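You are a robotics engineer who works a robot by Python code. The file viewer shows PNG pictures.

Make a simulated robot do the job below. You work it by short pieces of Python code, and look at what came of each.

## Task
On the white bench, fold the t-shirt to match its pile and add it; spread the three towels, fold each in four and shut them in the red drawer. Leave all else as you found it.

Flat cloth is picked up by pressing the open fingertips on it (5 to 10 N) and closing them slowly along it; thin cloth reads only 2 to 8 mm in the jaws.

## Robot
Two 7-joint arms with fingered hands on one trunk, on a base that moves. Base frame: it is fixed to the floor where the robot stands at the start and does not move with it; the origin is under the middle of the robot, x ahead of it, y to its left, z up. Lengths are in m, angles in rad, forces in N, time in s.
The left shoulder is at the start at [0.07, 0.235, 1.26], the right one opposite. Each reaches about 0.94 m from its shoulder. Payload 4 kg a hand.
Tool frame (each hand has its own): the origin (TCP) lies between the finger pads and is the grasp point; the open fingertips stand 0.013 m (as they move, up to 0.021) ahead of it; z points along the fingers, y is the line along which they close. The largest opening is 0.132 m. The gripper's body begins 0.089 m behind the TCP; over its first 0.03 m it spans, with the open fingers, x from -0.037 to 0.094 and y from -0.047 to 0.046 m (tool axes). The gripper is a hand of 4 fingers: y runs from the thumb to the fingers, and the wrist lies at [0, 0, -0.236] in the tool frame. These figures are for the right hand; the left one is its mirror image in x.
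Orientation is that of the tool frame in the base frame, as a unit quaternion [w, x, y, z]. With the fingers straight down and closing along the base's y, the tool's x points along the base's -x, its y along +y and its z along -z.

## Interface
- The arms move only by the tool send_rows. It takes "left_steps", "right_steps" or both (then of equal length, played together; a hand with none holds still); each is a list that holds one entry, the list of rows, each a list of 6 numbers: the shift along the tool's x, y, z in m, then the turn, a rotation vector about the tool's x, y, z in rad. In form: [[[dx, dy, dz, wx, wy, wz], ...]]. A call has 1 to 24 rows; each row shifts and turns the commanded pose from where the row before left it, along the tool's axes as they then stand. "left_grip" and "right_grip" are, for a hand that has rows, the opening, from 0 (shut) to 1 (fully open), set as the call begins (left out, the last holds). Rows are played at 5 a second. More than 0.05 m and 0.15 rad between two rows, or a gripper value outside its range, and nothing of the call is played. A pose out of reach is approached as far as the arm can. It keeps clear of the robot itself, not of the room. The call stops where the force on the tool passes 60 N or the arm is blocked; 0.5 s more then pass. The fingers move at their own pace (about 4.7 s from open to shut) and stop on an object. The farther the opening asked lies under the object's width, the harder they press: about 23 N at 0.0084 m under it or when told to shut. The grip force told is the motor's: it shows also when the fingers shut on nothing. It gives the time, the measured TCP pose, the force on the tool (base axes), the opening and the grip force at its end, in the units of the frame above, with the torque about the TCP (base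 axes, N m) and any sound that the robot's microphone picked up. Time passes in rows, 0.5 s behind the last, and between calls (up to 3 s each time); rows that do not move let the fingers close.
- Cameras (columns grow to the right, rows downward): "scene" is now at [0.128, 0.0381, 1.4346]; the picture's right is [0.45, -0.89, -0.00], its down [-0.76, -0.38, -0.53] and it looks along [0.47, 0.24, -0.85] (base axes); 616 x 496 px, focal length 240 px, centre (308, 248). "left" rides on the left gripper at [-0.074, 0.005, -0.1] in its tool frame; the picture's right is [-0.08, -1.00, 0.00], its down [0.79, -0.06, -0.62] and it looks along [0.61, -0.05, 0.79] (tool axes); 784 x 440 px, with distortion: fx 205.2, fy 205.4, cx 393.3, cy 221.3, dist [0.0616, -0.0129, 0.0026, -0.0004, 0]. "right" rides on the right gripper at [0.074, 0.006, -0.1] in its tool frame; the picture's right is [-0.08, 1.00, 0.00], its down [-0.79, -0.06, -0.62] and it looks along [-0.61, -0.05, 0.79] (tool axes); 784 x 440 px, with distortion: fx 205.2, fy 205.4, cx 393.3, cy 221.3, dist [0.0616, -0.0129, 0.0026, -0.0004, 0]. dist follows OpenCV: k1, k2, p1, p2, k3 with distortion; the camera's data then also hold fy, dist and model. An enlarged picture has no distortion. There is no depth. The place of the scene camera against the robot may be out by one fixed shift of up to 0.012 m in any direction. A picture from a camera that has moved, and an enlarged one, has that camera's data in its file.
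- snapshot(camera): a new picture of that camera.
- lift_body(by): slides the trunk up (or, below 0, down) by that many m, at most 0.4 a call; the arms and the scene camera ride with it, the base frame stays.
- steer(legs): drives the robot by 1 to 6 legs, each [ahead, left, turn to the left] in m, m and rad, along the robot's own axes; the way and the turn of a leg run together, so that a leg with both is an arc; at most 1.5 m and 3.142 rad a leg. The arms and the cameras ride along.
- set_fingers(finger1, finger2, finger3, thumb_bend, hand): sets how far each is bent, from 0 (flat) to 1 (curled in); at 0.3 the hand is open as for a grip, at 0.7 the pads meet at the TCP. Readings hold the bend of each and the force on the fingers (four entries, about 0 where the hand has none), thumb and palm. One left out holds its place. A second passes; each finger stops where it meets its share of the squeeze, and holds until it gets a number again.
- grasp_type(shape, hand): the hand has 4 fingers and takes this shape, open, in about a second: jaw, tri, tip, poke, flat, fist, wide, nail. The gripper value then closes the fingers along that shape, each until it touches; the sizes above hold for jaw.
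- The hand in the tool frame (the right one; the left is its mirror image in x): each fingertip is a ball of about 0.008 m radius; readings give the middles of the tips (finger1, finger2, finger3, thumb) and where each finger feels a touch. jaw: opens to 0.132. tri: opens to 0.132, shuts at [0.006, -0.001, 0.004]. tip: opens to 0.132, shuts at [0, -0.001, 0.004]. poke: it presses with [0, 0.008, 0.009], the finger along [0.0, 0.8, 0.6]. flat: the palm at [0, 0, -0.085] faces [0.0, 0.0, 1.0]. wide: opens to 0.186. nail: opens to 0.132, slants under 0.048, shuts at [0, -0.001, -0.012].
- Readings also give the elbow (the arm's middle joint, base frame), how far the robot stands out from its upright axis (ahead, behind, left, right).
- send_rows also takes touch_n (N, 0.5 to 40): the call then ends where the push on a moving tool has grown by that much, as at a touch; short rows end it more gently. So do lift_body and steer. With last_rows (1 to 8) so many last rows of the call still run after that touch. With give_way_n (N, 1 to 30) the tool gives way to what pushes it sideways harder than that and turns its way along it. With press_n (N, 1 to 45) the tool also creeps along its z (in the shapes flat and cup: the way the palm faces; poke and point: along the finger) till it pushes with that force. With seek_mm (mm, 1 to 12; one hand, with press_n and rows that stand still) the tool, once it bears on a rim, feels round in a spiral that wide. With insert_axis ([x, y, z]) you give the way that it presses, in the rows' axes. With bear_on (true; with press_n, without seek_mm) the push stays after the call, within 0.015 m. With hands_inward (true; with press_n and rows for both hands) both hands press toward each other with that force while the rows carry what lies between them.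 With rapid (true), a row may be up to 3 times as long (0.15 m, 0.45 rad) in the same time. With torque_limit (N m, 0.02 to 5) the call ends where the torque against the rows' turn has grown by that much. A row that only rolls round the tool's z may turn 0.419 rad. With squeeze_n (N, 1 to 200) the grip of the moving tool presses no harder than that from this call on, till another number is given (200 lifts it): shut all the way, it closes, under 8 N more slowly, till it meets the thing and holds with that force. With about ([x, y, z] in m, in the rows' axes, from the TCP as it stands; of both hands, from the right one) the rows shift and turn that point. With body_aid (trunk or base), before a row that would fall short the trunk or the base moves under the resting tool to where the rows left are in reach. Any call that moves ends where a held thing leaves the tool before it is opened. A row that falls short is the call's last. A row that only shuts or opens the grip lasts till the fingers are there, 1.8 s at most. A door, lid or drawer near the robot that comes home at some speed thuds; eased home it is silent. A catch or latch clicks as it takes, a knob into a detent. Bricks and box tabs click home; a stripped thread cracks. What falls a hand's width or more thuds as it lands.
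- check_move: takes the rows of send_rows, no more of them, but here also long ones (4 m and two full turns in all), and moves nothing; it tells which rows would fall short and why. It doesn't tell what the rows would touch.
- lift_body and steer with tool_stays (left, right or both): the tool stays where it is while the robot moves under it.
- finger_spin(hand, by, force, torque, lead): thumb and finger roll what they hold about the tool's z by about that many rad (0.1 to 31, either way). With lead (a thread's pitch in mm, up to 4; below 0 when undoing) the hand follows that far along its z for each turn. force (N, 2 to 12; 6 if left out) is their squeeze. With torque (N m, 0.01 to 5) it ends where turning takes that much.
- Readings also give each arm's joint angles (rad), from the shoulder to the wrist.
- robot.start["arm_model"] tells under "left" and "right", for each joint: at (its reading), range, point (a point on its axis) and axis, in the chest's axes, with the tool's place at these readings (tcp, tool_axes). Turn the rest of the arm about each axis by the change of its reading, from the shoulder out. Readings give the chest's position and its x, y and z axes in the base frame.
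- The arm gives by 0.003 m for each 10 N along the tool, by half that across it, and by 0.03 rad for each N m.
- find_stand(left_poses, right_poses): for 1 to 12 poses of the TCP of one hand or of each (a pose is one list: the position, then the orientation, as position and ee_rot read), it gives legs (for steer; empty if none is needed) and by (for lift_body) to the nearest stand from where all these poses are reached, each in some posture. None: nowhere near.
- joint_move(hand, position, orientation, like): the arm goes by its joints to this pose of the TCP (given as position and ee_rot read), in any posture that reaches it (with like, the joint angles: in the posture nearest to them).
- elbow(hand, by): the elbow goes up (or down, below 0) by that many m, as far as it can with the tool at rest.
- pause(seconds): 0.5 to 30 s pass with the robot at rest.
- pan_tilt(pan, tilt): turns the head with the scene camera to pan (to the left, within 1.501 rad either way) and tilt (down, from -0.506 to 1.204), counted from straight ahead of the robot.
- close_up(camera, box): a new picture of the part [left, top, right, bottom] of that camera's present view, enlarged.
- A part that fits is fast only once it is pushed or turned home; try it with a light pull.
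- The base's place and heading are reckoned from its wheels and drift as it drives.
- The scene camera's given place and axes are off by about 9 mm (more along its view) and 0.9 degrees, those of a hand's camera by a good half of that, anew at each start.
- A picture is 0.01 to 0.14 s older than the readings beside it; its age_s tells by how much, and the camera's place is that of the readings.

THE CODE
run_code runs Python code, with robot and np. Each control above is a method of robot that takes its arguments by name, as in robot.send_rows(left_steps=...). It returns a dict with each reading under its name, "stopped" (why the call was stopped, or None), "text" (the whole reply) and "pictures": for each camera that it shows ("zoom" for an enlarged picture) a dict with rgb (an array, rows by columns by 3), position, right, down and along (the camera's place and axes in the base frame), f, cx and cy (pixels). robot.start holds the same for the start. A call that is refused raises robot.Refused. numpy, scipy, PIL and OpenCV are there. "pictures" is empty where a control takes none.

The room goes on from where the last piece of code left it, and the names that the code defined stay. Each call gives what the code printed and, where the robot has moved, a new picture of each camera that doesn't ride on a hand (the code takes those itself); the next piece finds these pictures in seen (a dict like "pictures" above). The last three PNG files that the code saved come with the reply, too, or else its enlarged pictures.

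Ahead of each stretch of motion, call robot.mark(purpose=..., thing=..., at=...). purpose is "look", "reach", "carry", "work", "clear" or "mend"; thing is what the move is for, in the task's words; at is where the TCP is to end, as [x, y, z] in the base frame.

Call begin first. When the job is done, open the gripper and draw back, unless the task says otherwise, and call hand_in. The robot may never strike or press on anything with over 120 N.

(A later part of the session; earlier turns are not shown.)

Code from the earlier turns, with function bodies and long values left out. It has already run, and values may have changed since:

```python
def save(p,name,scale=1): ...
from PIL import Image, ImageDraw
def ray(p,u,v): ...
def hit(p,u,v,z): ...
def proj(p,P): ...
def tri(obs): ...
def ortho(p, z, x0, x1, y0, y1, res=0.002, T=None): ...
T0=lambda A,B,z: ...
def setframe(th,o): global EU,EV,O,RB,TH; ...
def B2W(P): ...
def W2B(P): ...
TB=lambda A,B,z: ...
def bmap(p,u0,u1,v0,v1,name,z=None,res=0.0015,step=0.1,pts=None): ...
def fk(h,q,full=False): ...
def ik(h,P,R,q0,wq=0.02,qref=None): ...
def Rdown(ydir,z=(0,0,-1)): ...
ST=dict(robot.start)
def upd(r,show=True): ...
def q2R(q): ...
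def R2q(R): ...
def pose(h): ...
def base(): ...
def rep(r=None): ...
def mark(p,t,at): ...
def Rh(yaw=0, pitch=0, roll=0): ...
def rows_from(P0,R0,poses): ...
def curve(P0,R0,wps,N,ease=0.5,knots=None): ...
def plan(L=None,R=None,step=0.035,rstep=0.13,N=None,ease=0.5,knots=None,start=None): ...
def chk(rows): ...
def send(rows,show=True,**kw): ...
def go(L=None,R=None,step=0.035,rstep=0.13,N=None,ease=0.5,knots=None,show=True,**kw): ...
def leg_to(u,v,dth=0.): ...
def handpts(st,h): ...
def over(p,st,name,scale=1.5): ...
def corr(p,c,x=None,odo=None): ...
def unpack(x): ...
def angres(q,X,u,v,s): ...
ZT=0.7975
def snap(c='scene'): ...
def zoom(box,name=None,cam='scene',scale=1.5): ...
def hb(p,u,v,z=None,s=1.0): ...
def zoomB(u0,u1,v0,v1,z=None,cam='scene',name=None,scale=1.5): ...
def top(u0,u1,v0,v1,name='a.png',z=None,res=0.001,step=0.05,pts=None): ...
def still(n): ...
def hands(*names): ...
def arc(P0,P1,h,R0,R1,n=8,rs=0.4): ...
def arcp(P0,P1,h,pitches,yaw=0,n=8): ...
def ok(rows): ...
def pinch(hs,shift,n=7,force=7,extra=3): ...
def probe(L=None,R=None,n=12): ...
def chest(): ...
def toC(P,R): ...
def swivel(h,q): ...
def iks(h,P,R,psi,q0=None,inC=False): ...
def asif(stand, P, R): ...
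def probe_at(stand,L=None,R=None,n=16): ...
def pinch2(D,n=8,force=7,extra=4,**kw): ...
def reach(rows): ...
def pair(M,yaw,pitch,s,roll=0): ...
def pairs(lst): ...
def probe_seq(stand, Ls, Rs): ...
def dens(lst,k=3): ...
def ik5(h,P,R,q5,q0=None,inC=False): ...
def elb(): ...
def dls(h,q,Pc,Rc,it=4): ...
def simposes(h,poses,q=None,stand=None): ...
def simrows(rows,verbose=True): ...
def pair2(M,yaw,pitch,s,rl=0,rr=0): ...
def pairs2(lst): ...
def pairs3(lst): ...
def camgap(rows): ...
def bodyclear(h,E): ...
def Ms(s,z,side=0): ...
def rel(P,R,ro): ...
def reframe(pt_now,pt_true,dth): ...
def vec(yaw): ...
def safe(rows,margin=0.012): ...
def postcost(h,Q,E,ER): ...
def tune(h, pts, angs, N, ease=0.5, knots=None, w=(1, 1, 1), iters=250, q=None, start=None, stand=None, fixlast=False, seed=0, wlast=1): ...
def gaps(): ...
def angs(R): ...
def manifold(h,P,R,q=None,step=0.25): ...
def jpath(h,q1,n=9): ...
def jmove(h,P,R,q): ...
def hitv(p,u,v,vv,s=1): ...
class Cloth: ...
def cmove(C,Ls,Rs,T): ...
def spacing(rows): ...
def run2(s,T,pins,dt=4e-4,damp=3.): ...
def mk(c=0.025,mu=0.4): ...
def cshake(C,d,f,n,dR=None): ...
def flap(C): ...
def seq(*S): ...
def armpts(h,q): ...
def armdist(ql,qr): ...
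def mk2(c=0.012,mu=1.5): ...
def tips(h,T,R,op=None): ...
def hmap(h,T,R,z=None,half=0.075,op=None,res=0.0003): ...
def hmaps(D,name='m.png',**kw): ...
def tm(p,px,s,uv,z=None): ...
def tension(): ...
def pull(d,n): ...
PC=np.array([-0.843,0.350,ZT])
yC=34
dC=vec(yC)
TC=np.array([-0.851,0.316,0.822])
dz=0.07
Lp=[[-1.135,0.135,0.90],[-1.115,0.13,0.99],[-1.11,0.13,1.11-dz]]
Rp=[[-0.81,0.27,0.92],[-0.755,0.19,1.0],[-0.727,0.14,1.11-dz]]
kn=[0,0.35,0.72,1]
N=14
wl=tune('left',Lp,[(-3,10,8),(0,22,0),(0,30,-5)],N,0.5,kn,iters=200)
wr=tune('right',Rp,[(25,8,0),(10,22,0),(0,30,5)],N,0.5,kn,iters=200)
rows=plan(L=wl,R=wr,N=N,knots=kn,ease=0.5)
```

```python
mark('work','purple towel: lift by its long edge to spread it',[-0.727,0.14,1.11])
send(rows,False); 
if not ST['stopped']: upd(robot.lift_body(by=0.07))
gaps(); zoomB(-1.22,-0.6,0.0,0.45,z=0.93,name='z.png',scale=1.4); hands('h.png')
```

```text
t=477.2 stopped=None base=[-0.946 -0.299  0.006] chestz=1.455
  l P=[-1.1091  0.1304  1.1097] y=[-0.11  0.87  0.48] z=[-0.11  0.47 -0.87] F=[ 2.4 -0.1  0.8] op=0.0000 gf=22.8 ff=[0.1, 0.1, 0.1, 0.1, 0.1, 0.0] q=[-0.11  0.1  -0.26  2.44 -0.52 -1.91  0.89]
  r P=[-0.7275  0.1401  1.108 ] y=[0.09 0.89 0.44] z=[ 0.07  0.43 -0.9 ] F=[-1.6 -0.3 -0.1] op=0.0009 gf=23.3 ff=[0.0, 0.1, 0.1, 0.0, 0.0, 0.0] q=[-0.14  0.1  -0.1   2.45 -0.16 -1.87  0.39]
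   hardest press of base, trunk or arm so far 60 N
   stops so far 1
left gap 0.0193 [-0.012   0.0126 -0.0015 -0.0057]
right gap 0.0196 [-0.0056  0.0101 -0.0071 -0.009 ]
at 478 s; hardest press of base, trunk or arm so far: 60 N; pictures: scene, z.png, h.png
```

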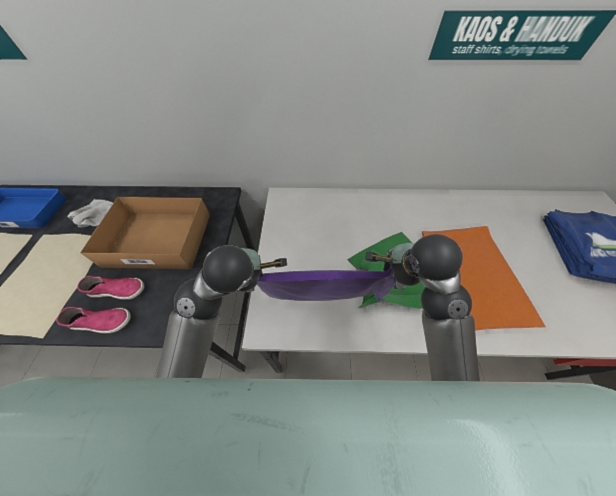

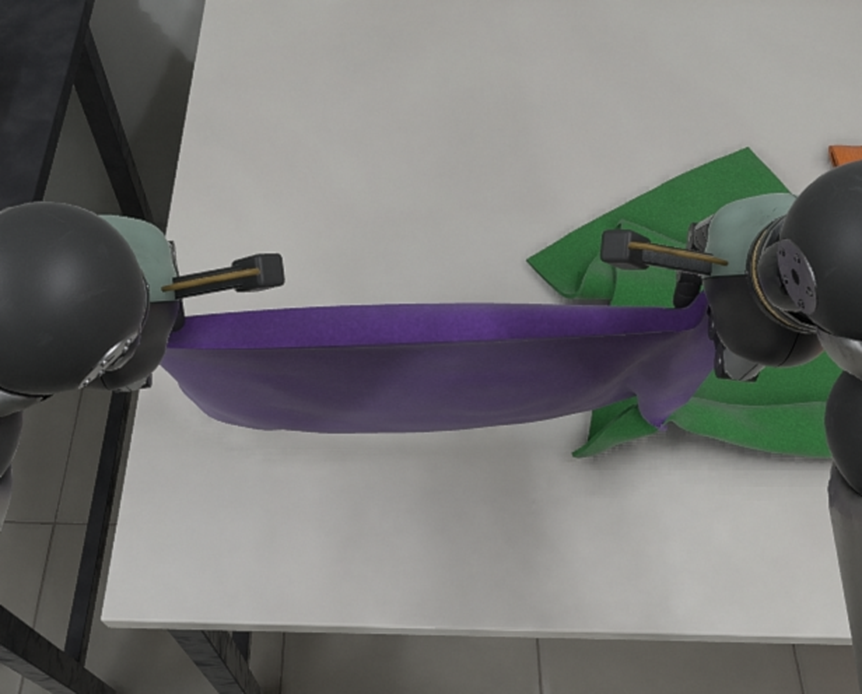

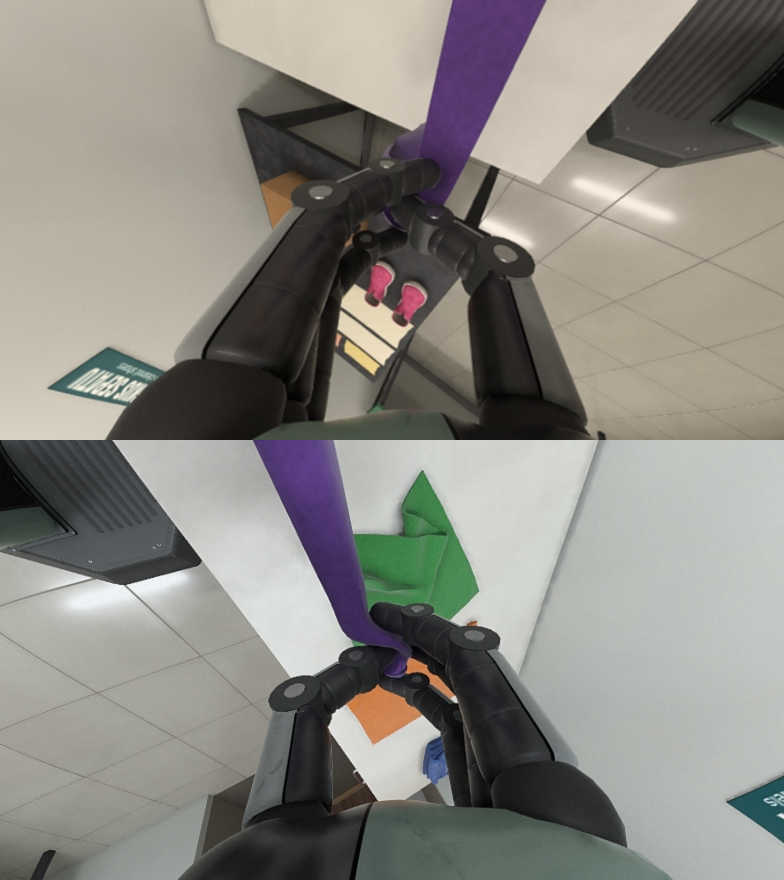

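```python
p=zoom([235,255,315,320]); im=Image.fromarray(np.asarray(p['rgb'])); d=ImageDraw.Draw(im)
for X in([-1.15,0.15,0.84],[-1.10,0.15,0.84],[-1.0,0.15,0.84],[-1.15,0.15,0.95],[-1.15,0.15,0.80]):
    x,y=proj(p,B2W(X)); d.ellipse([x-4,y-4,x+4,y+4],outline=(255,0,0)); d.text((x+5,y),str(X),fill=(255,0,0))
im.resize((924,744)).save('z.png'); zoom([340,90,480,230],'z0.png',cam='left',scale=1.0)
```

```text
at 479 s; hardest press of base, trunk or arm so far: 60 N; pictures: z.png, z0.png
```

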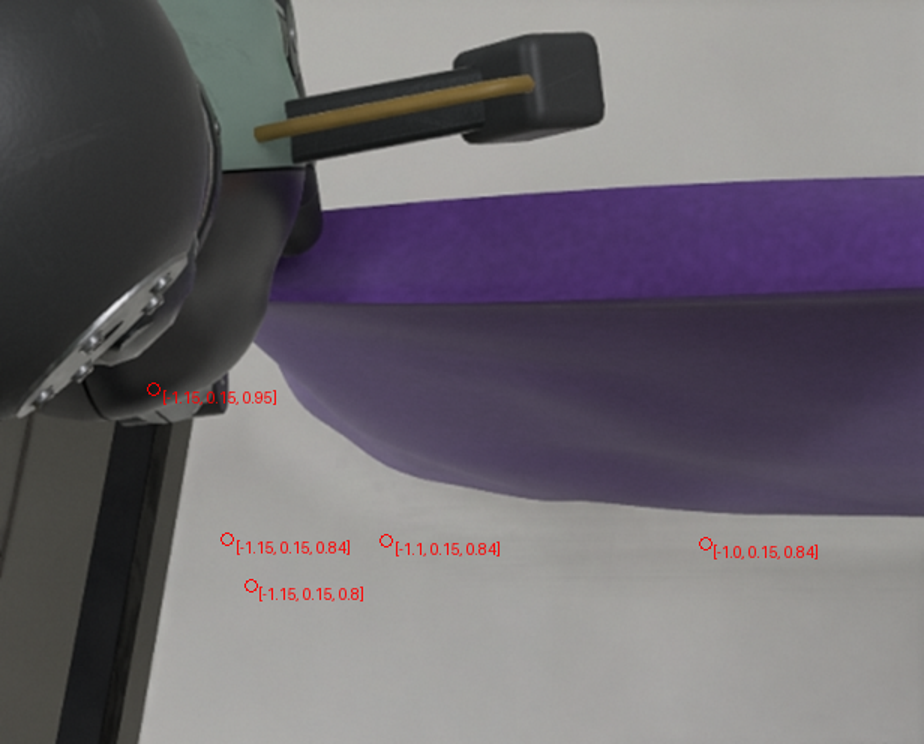

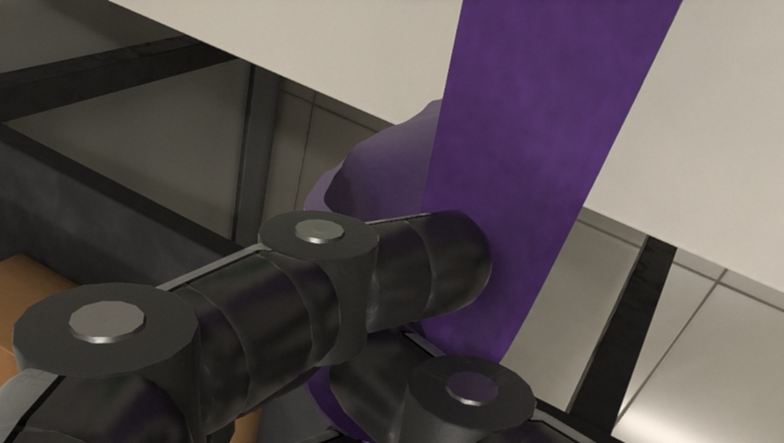

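```python
Lp=[[-1.075,0.27,1.125],[-1.105,0.41,1.12]]; Rp=[[-0.695,0.28,1.125],[-0.727,0.42,1.12]]
kn=[0,0.5,1]; N=10
wl=tune('left',Lp,[(5,33,0),(3,38,0)],N,0.7,kn,iters=120); wr=tune('right',Rp,[(-3,33,0),(0,38,0)],N,0.7,kn,iters=120)
rows=plan(L=wl,R=wr,N=N,knots=kn,ease=0.7); print(spacing(rows))
if safe(rows):
    mark('carry','purple towel: over its place',Rp[-1])
    send(rows); gaps(); zoomB(-1.22,-0.45,0.05,0.6,z=0.9,name='z.png',scale=1.4)
```

```text
left cost 0.07 [[5.0, 34.0, -0.0], [3.0, 38.0, -0.0]] end q [ 0.51  0.13 -0.25  1.63 -0.53 -1.44  0.82]
right cost 0.07 [[-5.0, 34.0, -2.0], [0.0, 39.0, 0.0]] end q [ 0.44  0.02 -0.02  1.65 -0.15 -1.41  0.18]
[0.382 0.381 0.381 0.38  0.38  0.38  0.379 0.379 0.378 0.378]
  sim left min q2 0.05 (row 5), min|elbow y| 0.244, min q6 -1.90, max q4 2.40, q5 -0.54..-0.52, err 0.0000, low elbow 1.11 end [ 0.51  0.13 -0.25  1.63 -0.53 -1.44  0.82]
  sim right min q2 0.02 (row 10), min|elbow y| 0.244, min q6 -1.86, max q4 2.41, q5 -0.16..-0.13, err 0.0000, low elbow 1.11 end [ 0.44  0.02 -0.02  1.65 -0.15 -1.41  0.18]
  clear {'left': 0.039, 'right': 0.039} camgap 0.205
10 rows: every row is in reach
left fingertips at the last pose, as now bent (base frame): [[0.47, 1.581, 1.115], [0.485, 1.611, 1.122], [0.463, 1.627, 1.118], [0.468, 1.605, 1.116]]
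right fingertips at the last pose, as now bent (base frame): [[0.585, 1.267, 1.115], [0.606, 1.25, 1.122], [0.597, 1.223, 1.116], [0.589, 1.244, 1.114]]
t=481.8 stopped=None base=[-0.946 -0.299  0.006] chestz=1.454
  l P=[-1.1058  0.411   1.1207] y=[-0.04  0.79  0.61] z=[-0.02  0.61 -0.79] F=[ 1.1 -0.   1.3] op=0.0000 gf=22.8 ff=[0.1, 0.0, 0.0, 0.1, 0.2, 0.0] q=[ 0.49  0.12 -0.24  1.66 -0.49 -1.46  0.78]
  r P=[-0.7267  0.4206  1.1197] y=[-0.01  0.78  0.63] z=[-0.01  0.63 -0.78] F=[-0.6 -0.3  0.5] op=0.0009 gf=23.1 ff=[0.1, 0.0, 0.1, 0.0, 0.0, 0.0] q=[ 0.42  0.02 -0.02  1.68 -0.14 -1.42  0.16]
   left joints allow a turn about the tool's z of [5.934, -3.665]
   right joints allow a turn about the tool's z of [2.443, -5.585]
   hardest press of base, trunk or arm so far 60 N
   stops so far 1
left gap 0.0193 [-0.012   0.0126 -0.0015 -0.0057]
right gap 0.0203 [-0.0048  0.0106 -0.0071 -0.009 ]
at 482 s; hardest press of base, trunk or arm so far: 60 N; pictures: scene, z.png
```

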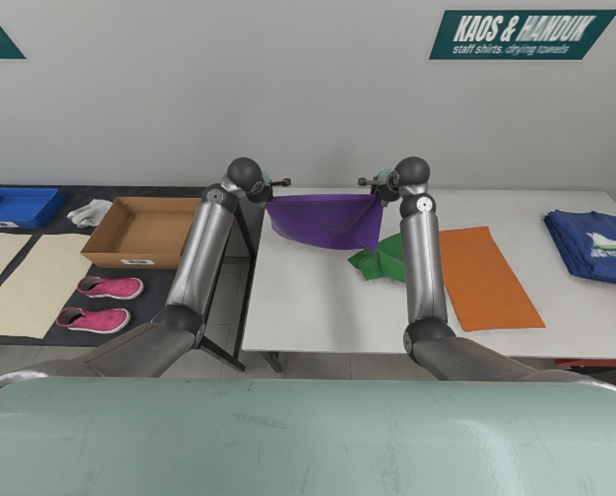

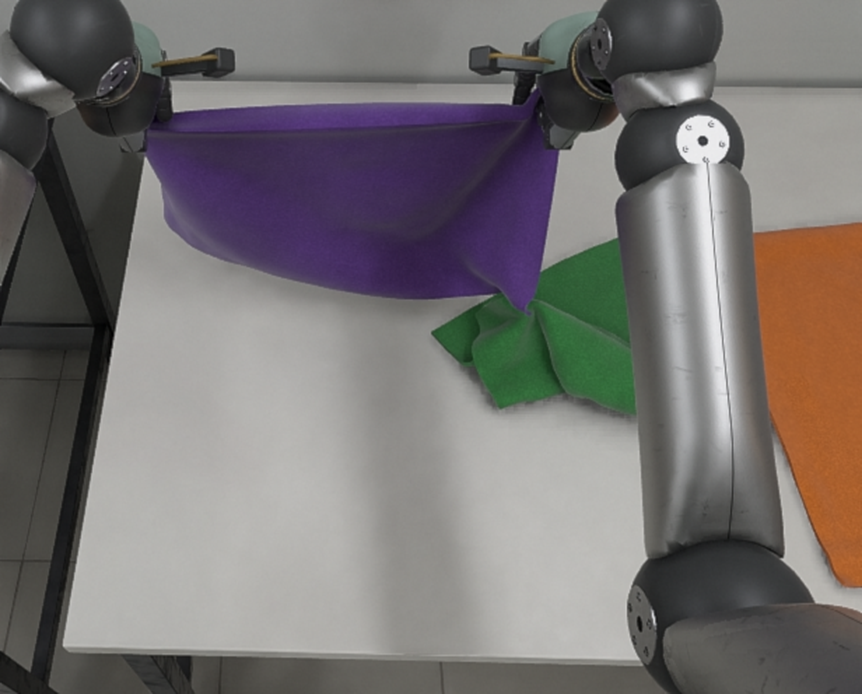

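```python
prof=[(0.385,1.07),(0.31,1.015),(0.18,0.915),(0.065,0.843)]
Lp=[[-1.103,v_,z_] for v_,z_ in prof]; Rp=[[-0.724,v_+0.005,z_] for v_,z_ in prof]
kn=[0,0.14,0.34,0.7,1]; N=17
wl=tune('left',Lp,[(2,36,0),(0,33,0),(0,28,0),(0,24,0)],N,0.5,kn,iters=150); wr=tune('right',Rp,[(0,36,0),(0,33,0),(0,28,0),(0,24,0)],N,0.5,kn,iters=150)
rows=plan(L=wl,R=wr,N=N,knots=kn,ease=0.5)
if safe(rows):
    mark('work','purple towel: lay it out flat',Rp[-1])
    send(rows); gaps(); top(-1.22,-0.38,-0.03,0.6,'a.png',res=0.0009); hands('h.png')
```

```text
left cost 0.05 [[2.0, 37.0, -0.0], [0.0, 35.0, 0.0], [-1.0, 27.0, 0.0], [-0.0, 20.0, -1.0]] end q [-0.17  0.59 -0.72  1.94 -0.13 -1.16  1.  ]
right cost 0.04 [[-0.0, 36.0, 0.0], [-0.0, 33.0, -0.0], [-0.0, 27.0, 0.0], [0.0, 22.0, 0.0]] end q [-0.5   0.15 -0.12  1.97 -0.03 -1.08  0.22]
  sim left min q2 0.13 (row 1), min|elbow y| 0.273, min q6 -1.43, max q4 1.95, q5 -0.49..-0.13, err 0.0000, low elbow 1.13 end [-0.17  0.59 -0.72  1.94 -0.13 -1.16  1.  ]
  sim right min q2 0.03 (row 1), min|elbow y| 0.245, min q6 -1.41, max q4 1.97, q5 -0.13..-0.03, err 0.0000, low elbow 1.11 end [-0.5   0.15 -0.12  1.97 -0.03 -1.08  0.22]
  clear {'left': 0.039, 'right': 0.039} camgap 0.218
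17 rows: every row is in reach
left fingertips at the last pose, as now bent (base frame): [[0.14, 1.475, 0.838], [0.158, 1.504, 0.837], [0.137, 1.522, 0.837], [0.139, 1.499, 0.837]]
right fingertips at the last pose, as now bent (base frame): [[0.25, 1.16, 0.84], [0.273, 1.143, 0.841], [0.262, 1.115, 0.841], [0.253, 1.137, 0.839]]
t=487.8 stopped=None base=[-0.946 -0.299  0.006] chestz=1.455
  l P=[-1.1036  0.0666  0.8416] y=[0.   0.94 0.35] z=[ 0.01  0.35 -0.94] F=[1.4 0.5 1.2] op=0.0000 gf=23.1 ff=[0.0, 0.0, 0.1, 0.1, 0.0, 0.1] q=[-0.14  0.61 -0.77  1.94 -0.11 -1.16  1.03]
  r P=[-0.7251  0.0682  0.8435] y=[0.   0.93 0.37] z=[-0.01  0.37 -0.93] F=[-1.2 -0.1  0.2] op=0.0009 gf=22.9 ff=[0.1, 0.1, 0.1, 0.0, 0.0, 0.0] q=[-0.5   0.15 -0.12  1.97 -0.04 -1.08  0.22]
   left joints allow a turn about the tool's z of [5.76, -2.269]
   right joints allow a turn about the tool's z of [0.698, -5.411]
   hardest press of base, trunk or arm so far 60 N
   stops so far 1
left gap 0.0193 [-0.012   0.0126 -0.0035 -0.0057]
right gap 0.0190 [-0.0048  0.0094 -0.0071 -0.009 ]
at 488 s; hardest press of base, trunk or arm so far: 60 N; pictures: scene, a.png, h.png
```

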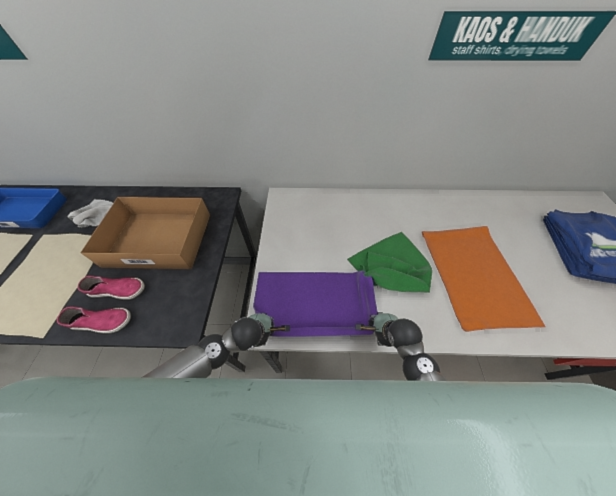

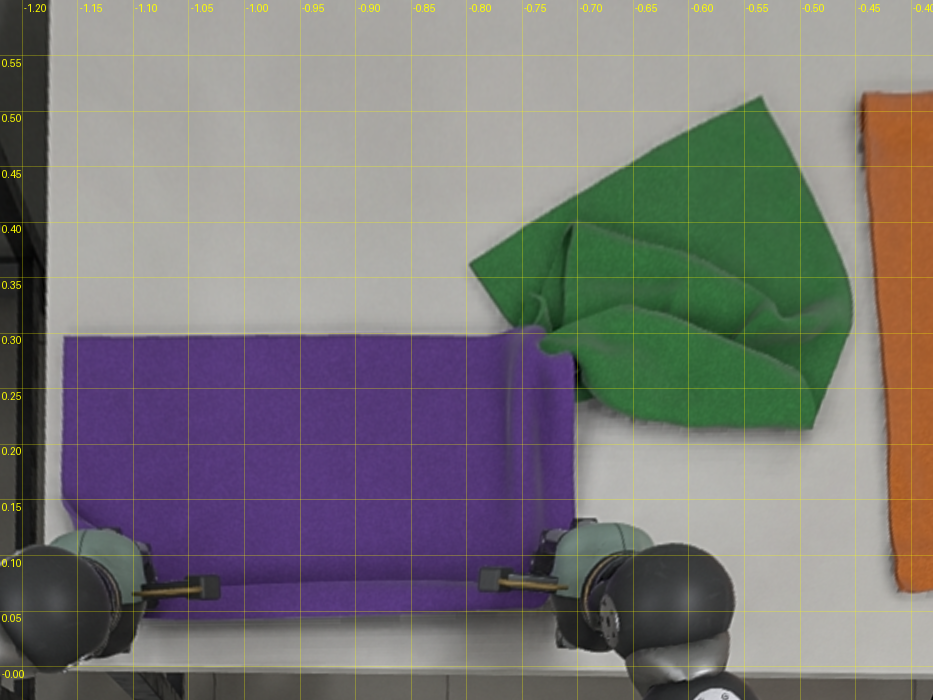

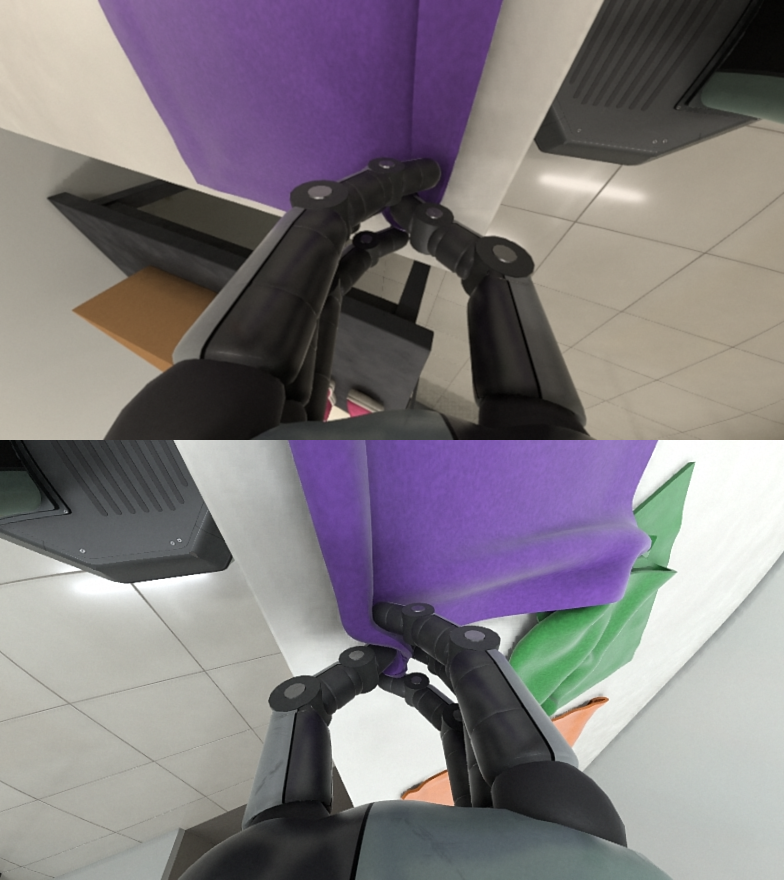

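```python
rep()
import inspect
top(-1.25,0.0,-0.05,0.65,'t.png')
hands('h.png')
```

```text
t=487.8 stopped=None base=[-0.946 -0.299  0.006] chestz=1.455
  l P=[-1.1036  0.0666  0.8416] y=[0.   0.94 0.35] z=[ 0.01  0.35 -0.94] F=[1.4 0.5 1.2] op=0.0000 gf=23.1 ff=[0.0, 0.0, 0.1, 0.1, 0.0, 0.1] q=[-0.14  0.61 -0.77  1.94 -0.11 -1.16  1.03]
  r P=[-0.7251  0.0682  0.8435] y=[0.   0.93 0.37] z=[-0.01  0.37 -0.93] F=[-1.2 -0.1  0.2] op=0.0009 gf=22.9 ff=[0.1, 0.1, 0.1, 0.0, 0.0, 0.0] q=[-0.5   0.15 -0.12  1.97 -0.04 -1.08  0.22]
at 488 s; hardest press of base, trunk or arm so far: 60 N; pictures: t.png, h.png
```

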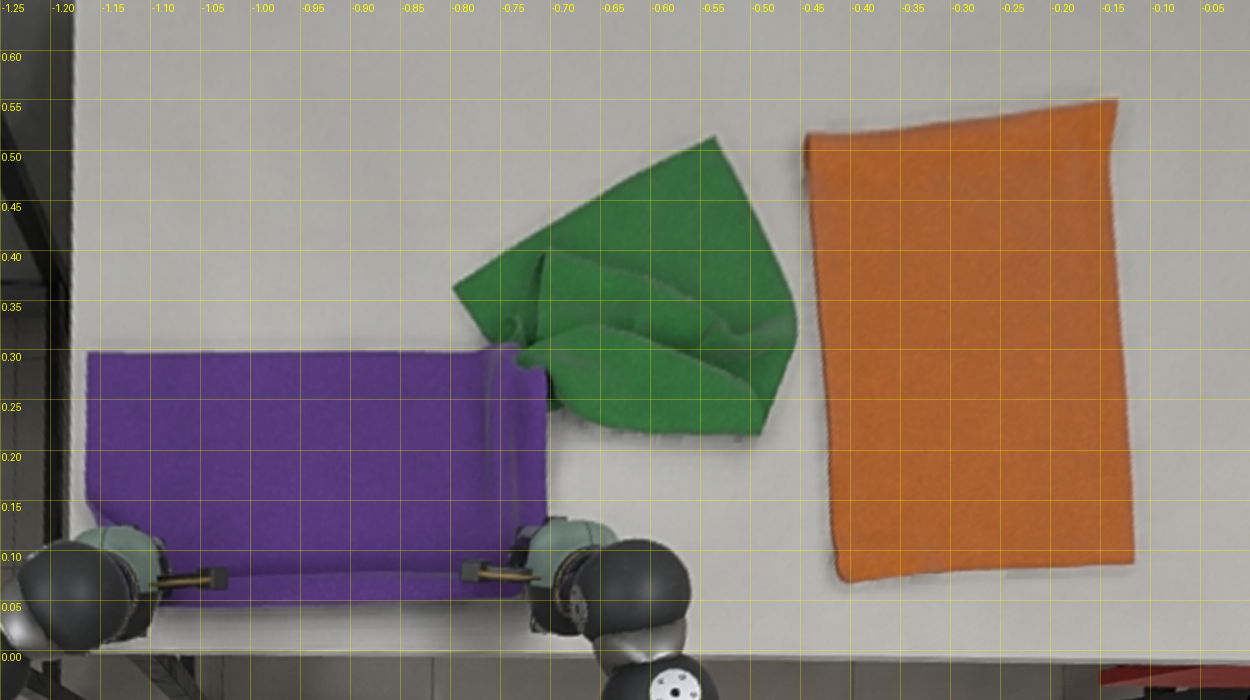

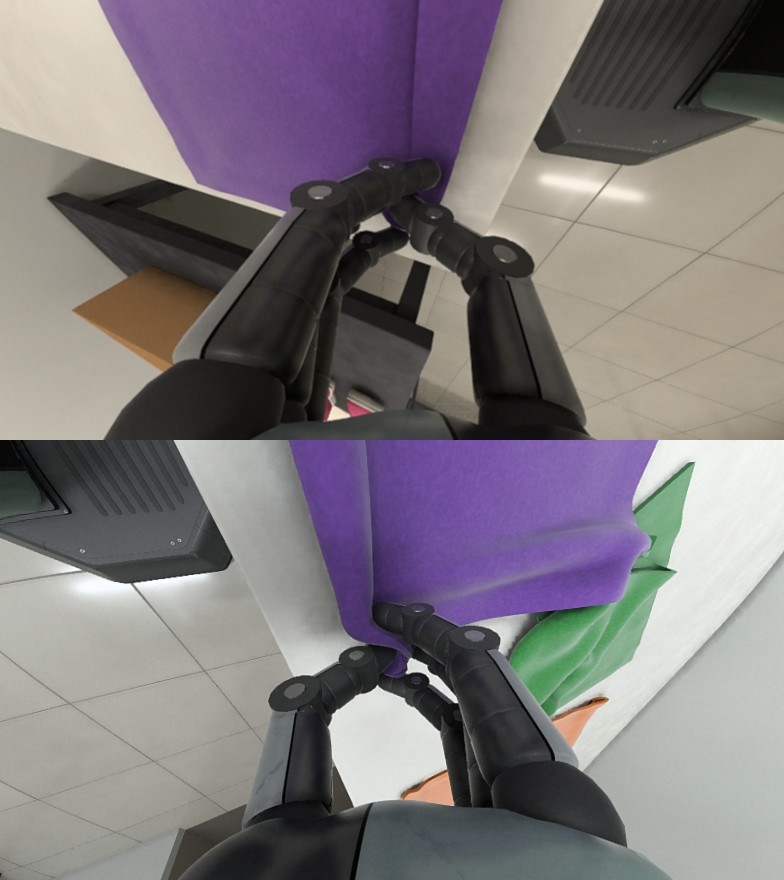

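```python
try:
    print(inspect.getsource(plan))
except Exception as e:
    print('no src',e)
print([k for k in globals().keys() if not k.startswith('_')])
print(pose('left'))
PL,RL=pose('left'); PR,RR=pose('right')
print(angs(RL),angs(RR))
```

```text
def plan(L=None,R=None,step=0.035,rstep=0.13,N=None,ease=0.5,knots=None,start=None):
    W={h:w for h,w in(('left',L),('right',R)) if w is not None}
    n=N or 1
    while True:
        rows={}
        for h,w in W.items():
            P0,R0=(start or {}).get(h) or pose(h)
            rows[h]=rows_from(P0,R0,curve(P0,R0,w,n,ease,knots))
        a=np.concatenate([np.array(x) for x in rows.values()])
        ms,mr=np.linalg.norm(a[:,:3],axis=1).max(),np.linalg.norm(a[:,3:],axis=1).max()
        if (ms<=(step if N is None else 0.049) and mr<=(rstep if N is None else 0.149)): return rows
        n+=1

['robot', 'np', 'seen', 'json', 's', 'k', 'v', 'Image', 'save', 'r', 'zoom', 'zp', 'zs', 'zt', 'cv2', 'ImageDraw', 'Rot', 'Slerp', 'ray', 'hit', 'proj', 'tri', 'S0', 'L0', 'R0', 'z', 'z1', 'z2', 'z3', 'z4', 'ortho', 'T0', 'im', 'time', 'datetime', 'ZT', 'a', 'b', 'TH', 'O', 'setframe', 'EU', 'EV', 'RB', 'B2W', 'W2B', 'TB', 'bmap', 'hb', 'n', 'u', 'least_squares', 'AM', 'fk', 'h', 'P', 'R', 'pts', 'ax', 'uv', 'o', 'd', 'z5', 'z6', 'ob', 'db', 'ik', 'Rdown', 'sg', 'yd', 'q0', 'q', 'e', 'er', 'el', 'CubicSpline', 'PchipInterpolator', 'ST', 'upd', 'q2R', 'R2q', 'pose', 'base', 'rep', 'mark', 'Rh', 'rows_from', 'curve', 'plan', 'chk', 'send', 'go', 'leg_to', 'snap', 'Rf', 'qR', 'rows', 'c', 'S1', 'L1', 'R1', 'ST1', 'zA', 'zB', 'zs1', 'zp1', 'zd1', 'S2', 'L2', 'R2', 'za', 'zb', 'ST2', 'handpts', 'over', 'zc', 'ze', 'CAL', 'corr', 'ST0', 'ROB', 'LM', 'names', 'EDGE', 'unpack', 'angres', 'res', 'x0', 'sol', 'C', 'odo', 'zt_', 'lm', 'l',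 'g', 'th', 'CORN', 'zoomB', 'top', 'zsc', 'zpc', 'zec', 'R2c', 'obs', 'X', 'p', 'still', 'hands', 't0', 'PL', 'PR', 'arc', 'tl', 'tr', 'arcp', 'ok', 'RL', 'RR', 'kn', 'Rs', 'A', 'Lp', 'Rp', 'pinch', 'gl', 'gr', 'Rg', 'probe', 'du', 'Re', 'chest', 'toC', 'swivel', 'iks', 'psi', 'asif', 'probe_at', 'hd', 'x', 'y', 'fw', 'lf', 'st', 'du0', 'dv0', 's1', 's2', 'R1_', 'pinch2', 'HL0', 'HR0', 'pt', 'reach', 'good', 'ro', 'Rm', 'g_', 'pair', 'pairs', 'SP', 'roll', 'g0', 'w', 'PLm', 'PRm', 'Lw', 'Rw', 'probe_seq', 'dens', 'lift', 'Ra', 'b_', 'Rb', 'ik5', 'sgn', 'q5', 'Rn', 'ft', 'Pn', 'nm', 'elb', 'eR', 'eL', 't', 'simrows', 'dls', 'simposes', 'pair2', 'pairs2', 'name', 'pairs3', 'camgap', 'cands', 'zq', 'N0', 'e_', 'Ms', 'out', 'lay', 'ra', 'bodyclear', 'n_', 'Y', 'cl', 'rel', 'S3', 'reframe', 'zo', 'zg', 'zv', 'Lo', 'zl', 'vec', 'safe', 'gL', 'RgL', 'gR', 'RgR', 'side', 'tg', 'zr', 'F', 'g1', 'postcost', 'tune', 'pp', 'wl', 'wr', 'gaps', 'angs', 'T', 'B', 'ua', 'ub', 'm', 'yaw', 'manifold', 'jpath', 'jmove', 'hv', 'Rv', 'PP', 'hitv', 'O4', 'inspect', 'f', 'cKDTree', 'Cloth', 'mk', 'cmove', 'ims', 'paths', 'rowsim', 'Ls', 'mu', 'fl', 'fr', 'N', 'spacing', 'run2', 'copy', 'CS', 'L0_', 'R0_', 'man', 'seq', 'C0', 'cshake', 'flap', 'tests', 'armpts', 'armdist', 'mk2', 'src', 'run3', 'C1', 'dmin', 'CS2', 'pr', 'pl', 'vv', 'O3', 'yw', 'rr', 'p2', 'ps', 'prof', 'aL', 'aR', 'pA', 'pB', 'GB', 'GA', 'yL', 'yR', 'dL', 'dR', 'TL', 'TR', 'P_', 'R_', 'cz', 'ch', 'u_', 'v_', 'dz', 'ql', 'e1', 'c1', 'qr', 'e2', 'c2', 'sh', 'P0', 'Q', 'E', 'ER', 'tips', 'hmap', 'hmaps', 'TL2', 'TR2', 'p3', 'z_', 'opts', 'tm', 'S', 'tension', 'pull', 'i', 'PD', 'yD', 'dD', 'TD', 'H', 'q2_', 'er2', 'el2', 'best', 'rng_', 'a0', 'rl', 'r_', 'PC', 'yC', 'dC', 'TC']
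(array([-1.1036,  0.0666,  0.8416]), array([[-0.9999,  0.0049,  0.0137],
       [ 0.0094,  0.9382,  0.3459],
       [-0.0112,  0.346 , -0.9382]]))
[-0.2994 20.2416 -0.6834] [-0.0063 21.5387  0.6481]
at 488 s; hardest press of base, trunk or arm so far: 60 N; pictures: none, as the robot has not moved
```

```python
a=zoom([270,110,520,300],cam='left'); b=zoom([270,110,520,300],cam='right')
ia=Image.fromarray(np.asarray(a['rgb'])).resize((750,570)); ib=Image.fromarray(np.asarray(b['rgb'])).resize((750,570))
Image.fromarray(np.hstack([np.asarray(ia),np.asarray(ib)])).save('h.png')
zoomB(-1.25,-0.62,-0.08,0.35,name='z.png',scale=2)
```

```text
at 488 s; hardest press of base, trunk or arm so far: 60 N; pictures: h.png, z.png
```

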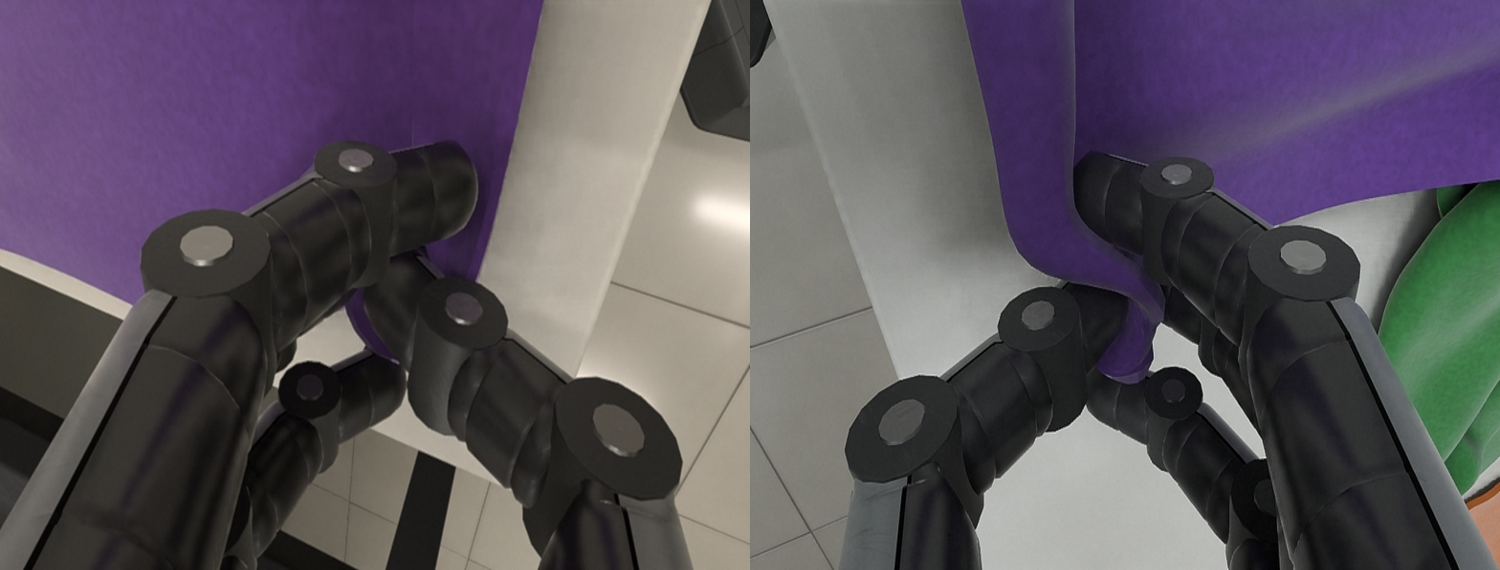

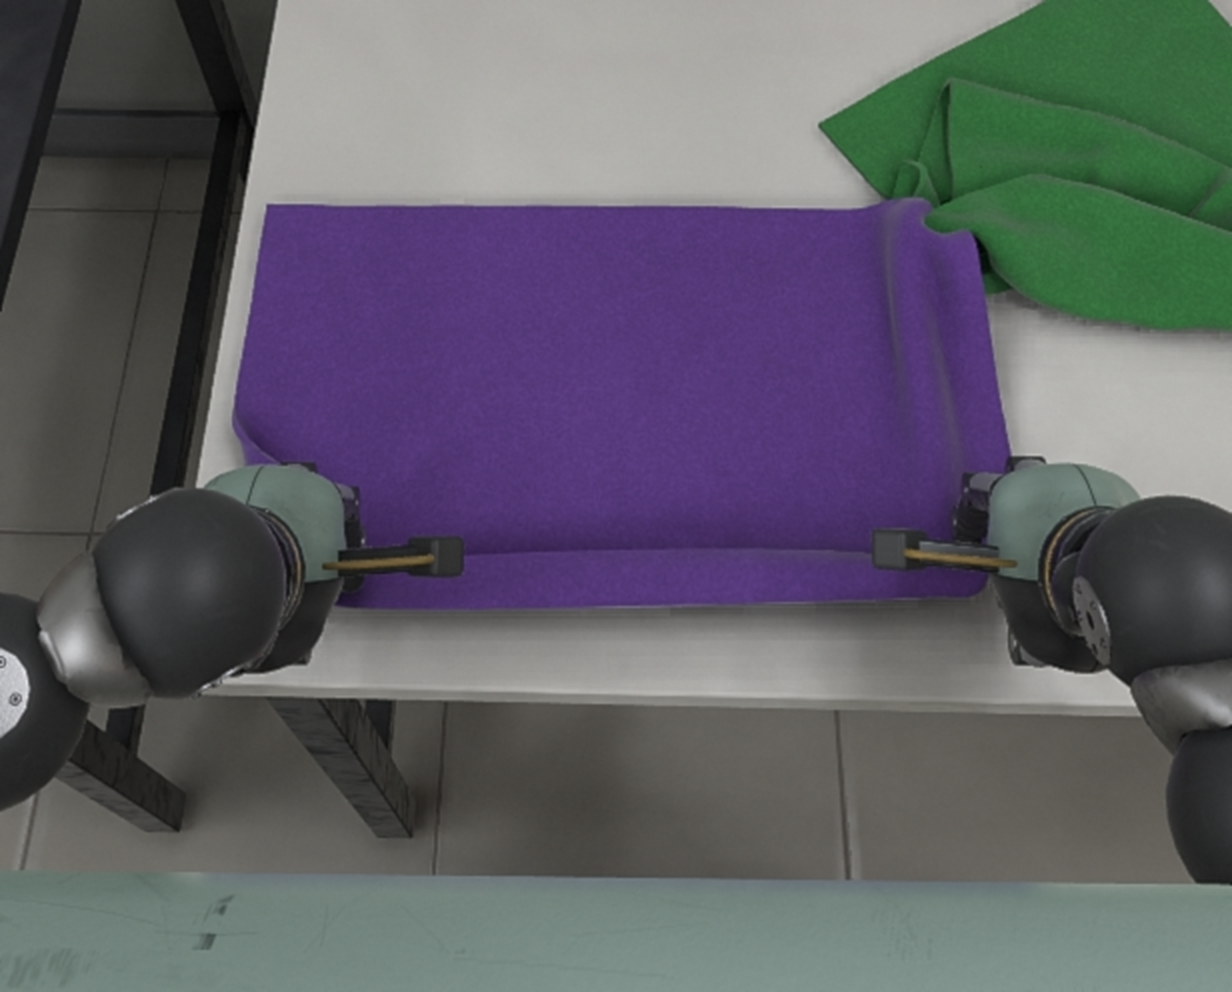

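```python
PL,RL=pose('left'); PR,RR=pose('right')
Lw=[(PL+[-0.003,-0.004,-0.008],Rh(0,20)),(PL+[-0.024,-0.030,0.002],Rh(0,18)),(PL+[-0.024,-0.030,0.04],Rh(0,15)),(np.array([-1.11,0.11,0.96]),Rh(0,12))]
Rw=[(PR+[0.003,-0.004,-0.010],Rh(0,21)),(PR+[0.018,-0.030,0.0],Rh(0,18)),(PR+[0.022,-0.030,0.04],Rh(0,15)),(np.array([-0.66,0.13,0.96]),Rh(0,12))]
rows=plan(L=Lw,R=Rw,N=16,knots=[0,0.33,0.56,0.72,1],ease=0.3)
print(len(rows['left']))
if safe(rows):
    mark('clear','purple towel',Rw[-1][0])
    send(rows,left_grip=0.38,right_grip=0.38)
    top(-1.25,-0.3,-0.05,0.6,'t.png')
    hands('h.png')
```

```text
16
  sim left min q2 -0.15 (row 16), min|elbow y| 0.184, min q6 -1.72, max q4 2.12, q5 -0.87..-0.09, err 0.0000, low elbow 1.11 end [-0.2  -0.15  0.05  2.08 -0.86 -1.72  0.74]
  sim right min q2 -0.18 (row 15), min|elbow y| 0.183, min q6 -1.69, max q4 2.15, q5 -0.40..-0.00, err 0.0000, low elbow 1.11 end [-0.14 -0.18  0.34  2.07 -0.39 -1.69  0.01]
  clear {'left': 0.011, 'right': 0.008} camgap 0.221
16 rows: every row is in reach
left fingertips at the last pose, as now bent (base frame): [[0.179, 1.494, 0.957], [0.197, 1.524, 0.953], [0.175, 1.541, 0.957], [0.179, 1.518, 0.956]]
right fingertips at the last pose, as now bent (base frame): [[0.329, 1.117, 0.957], [0.35, 1.099, 0.956], [0.34, 1.072, 0.959], [0.332, 1.093, 0.957]]
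at 488 s; hardest press of base, trunk or arm so far: 60 N; pictures: scene
```

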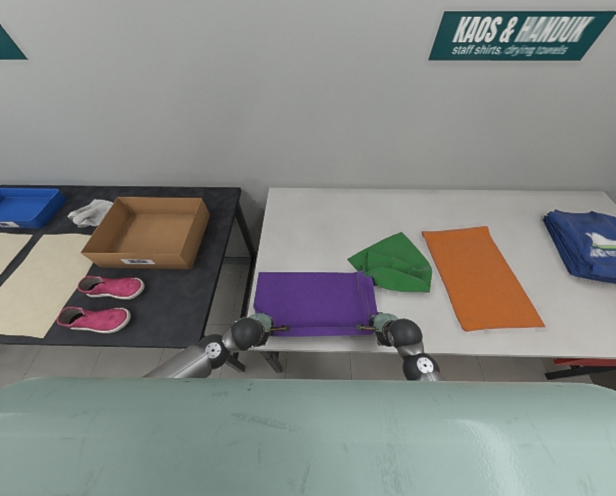

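```python
Lw=[(PL+[-0.003,-0.004,-0.008],Rh(0,20)),(PL+[-0.024,-0.030,0.002],Rh(0,18)),(PL+[-0.024,-0.030,0.04],Rh(0,18)),(np.array([-1.12,0.13,0.94]),Rh(0,20))]
Rw=[(PR+[0.003,-0.004,-0.010],Rh(0,21)),(PR+[0.018,-0.030,0.0],Rh(0,18)),(PR+[0.022,-0.030,0.04],Rh(0,18)),(np.array([-0.66,0.15,0.94]),Rh(0,20))]
rows=plan(L=Lw,R=Rw,N=16,knots=[0,0.33,0.56,0.72,1],ease=0.3)
if safe(rows):
    mark('clear','purple towel',Rw[-1][0])
    send(rows,left_grip=0.38,right_grip=0.38)
    top(-1.25,-0.3,-0.05,0.6,'t.png')
    hands('h.png')
```

```text
sim left min q2 0.18 (row 16), min|elbow y| 0.292, min q6 -1.46, max q4 2.14, q5 -0.70..-0.09, err 0.0000, low elbow 1.11 end [-0.21  0.18 -0.15  2.06 -0.7  -1.46  0.92]
  sim right min q2 -0.15 (row 16), min|elbow y| 0.195, min q6 -1.46, max q4 2.15, q5 -0.47..-0.00, err 0.0000, low elbow 1.11 end [-0.2  -0.15  0.34  2.03 -0.47 -1.46  0.1 ]
  clear {'left': 0.039, 'right': 0.016} camgap 0.221
16 rows: every row is in reach
left fingertips at the last pose, as now bent (base frame): [[0.196, 1.51, 0.936], [0.214, 1.539, 0.935], [0.191, 1.556, 0.937], [0.195, 1.534, 0.936]]
right fingertips at the last pose, as now bent (base frame): [[0.348, 1.123, 0.936], [0.37, 1.106, 0.938], [0.36, 1.078, 0.938], [0.351, 1.1, 0.936]]
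t=492.2 stopped=None base=[-0.946 -0.299  0.006] chestz=1.454
  l P=[-1.1209  0.1319  0.9385] y=[0.   0.94 0.34] z=[ 0.01  0.34 -0.94] F=[ 0.4 -0.4  1.4] op=0.0498 gf=0.0 ff=[0.1, 0.0, 0.1, 0.1, 0.1, 0.0] q=[-0.21  0.17 -0.14  2.06 -0.72 -1.46  0.92]
  r P=[-0.66    0.1523  0.9394] y=[-0.01  0.94  0.34] z=[-0.    0.34 -0.94] F=[ 0.4 -0.2  0.4] op=0.0507 gf=0.0 ff=[0.1, 0.1, 0.1, 0.0, 0.0, 0.0] q=[-0.19 -0.17  0.36  2.04 -0.48 -1.47  0.08]
   left joints allow a turn about the tool's z of [4.712, -4.014]
   right joints allow a turn about the tool's z of [3.84, -4.014]
   hardest press of base, trunk or arm so far 60 N
   stops so far 1
at 492 s; hardest press of base, trunk or arm so far: 60 N; pictures: scene, t.png, h.png
```

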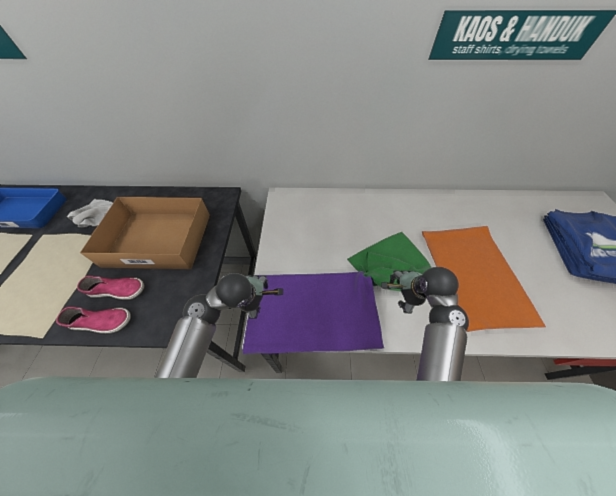

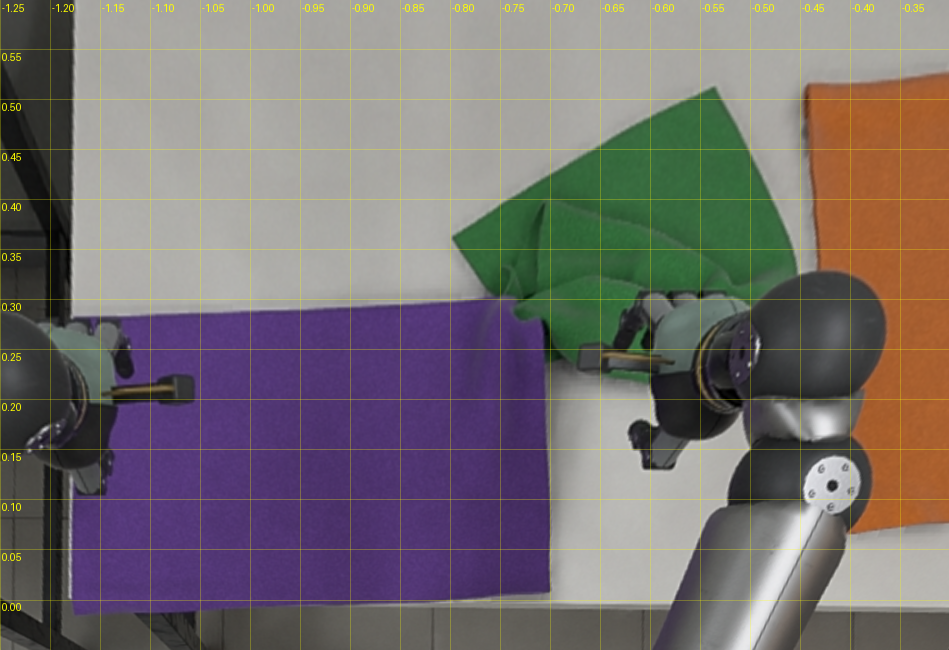

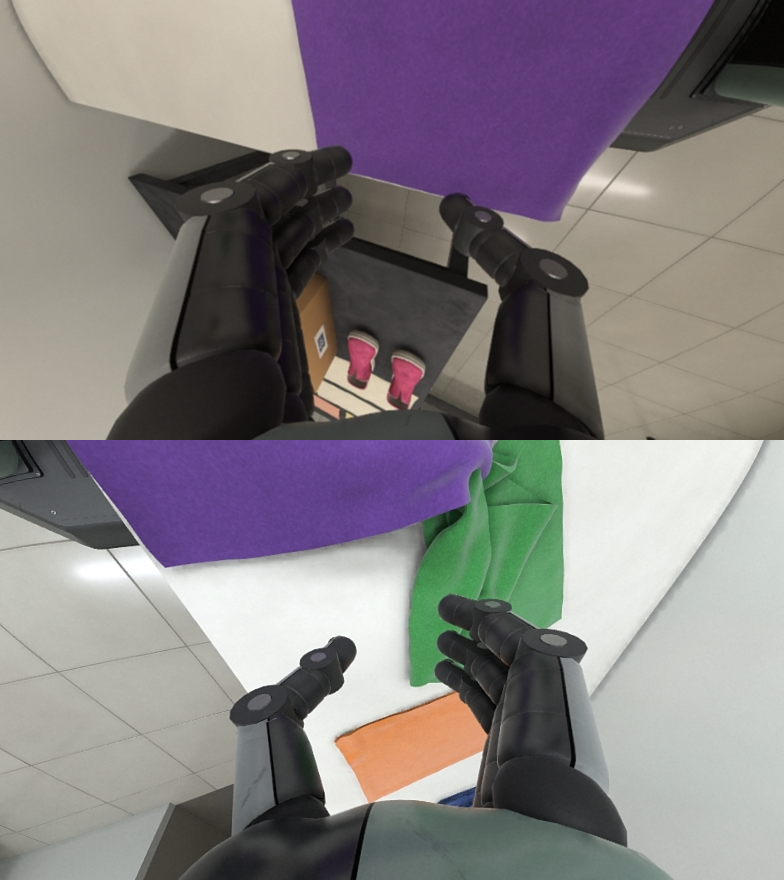

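```python
a=zoom([380,0,600,260],name='g1.png',cam='right',scale=1.5)
b=zoomB(-0.85,-0.42,0.17,0.55,name='g2.png',scale=1.5)
top(-0.5,0.5,-0.05,0.7,'t.png')
```

```text
at 492 s; hardest press of base, trunk or arm so far: 60 N; pictures: g1.png, g2.png, t.png
```

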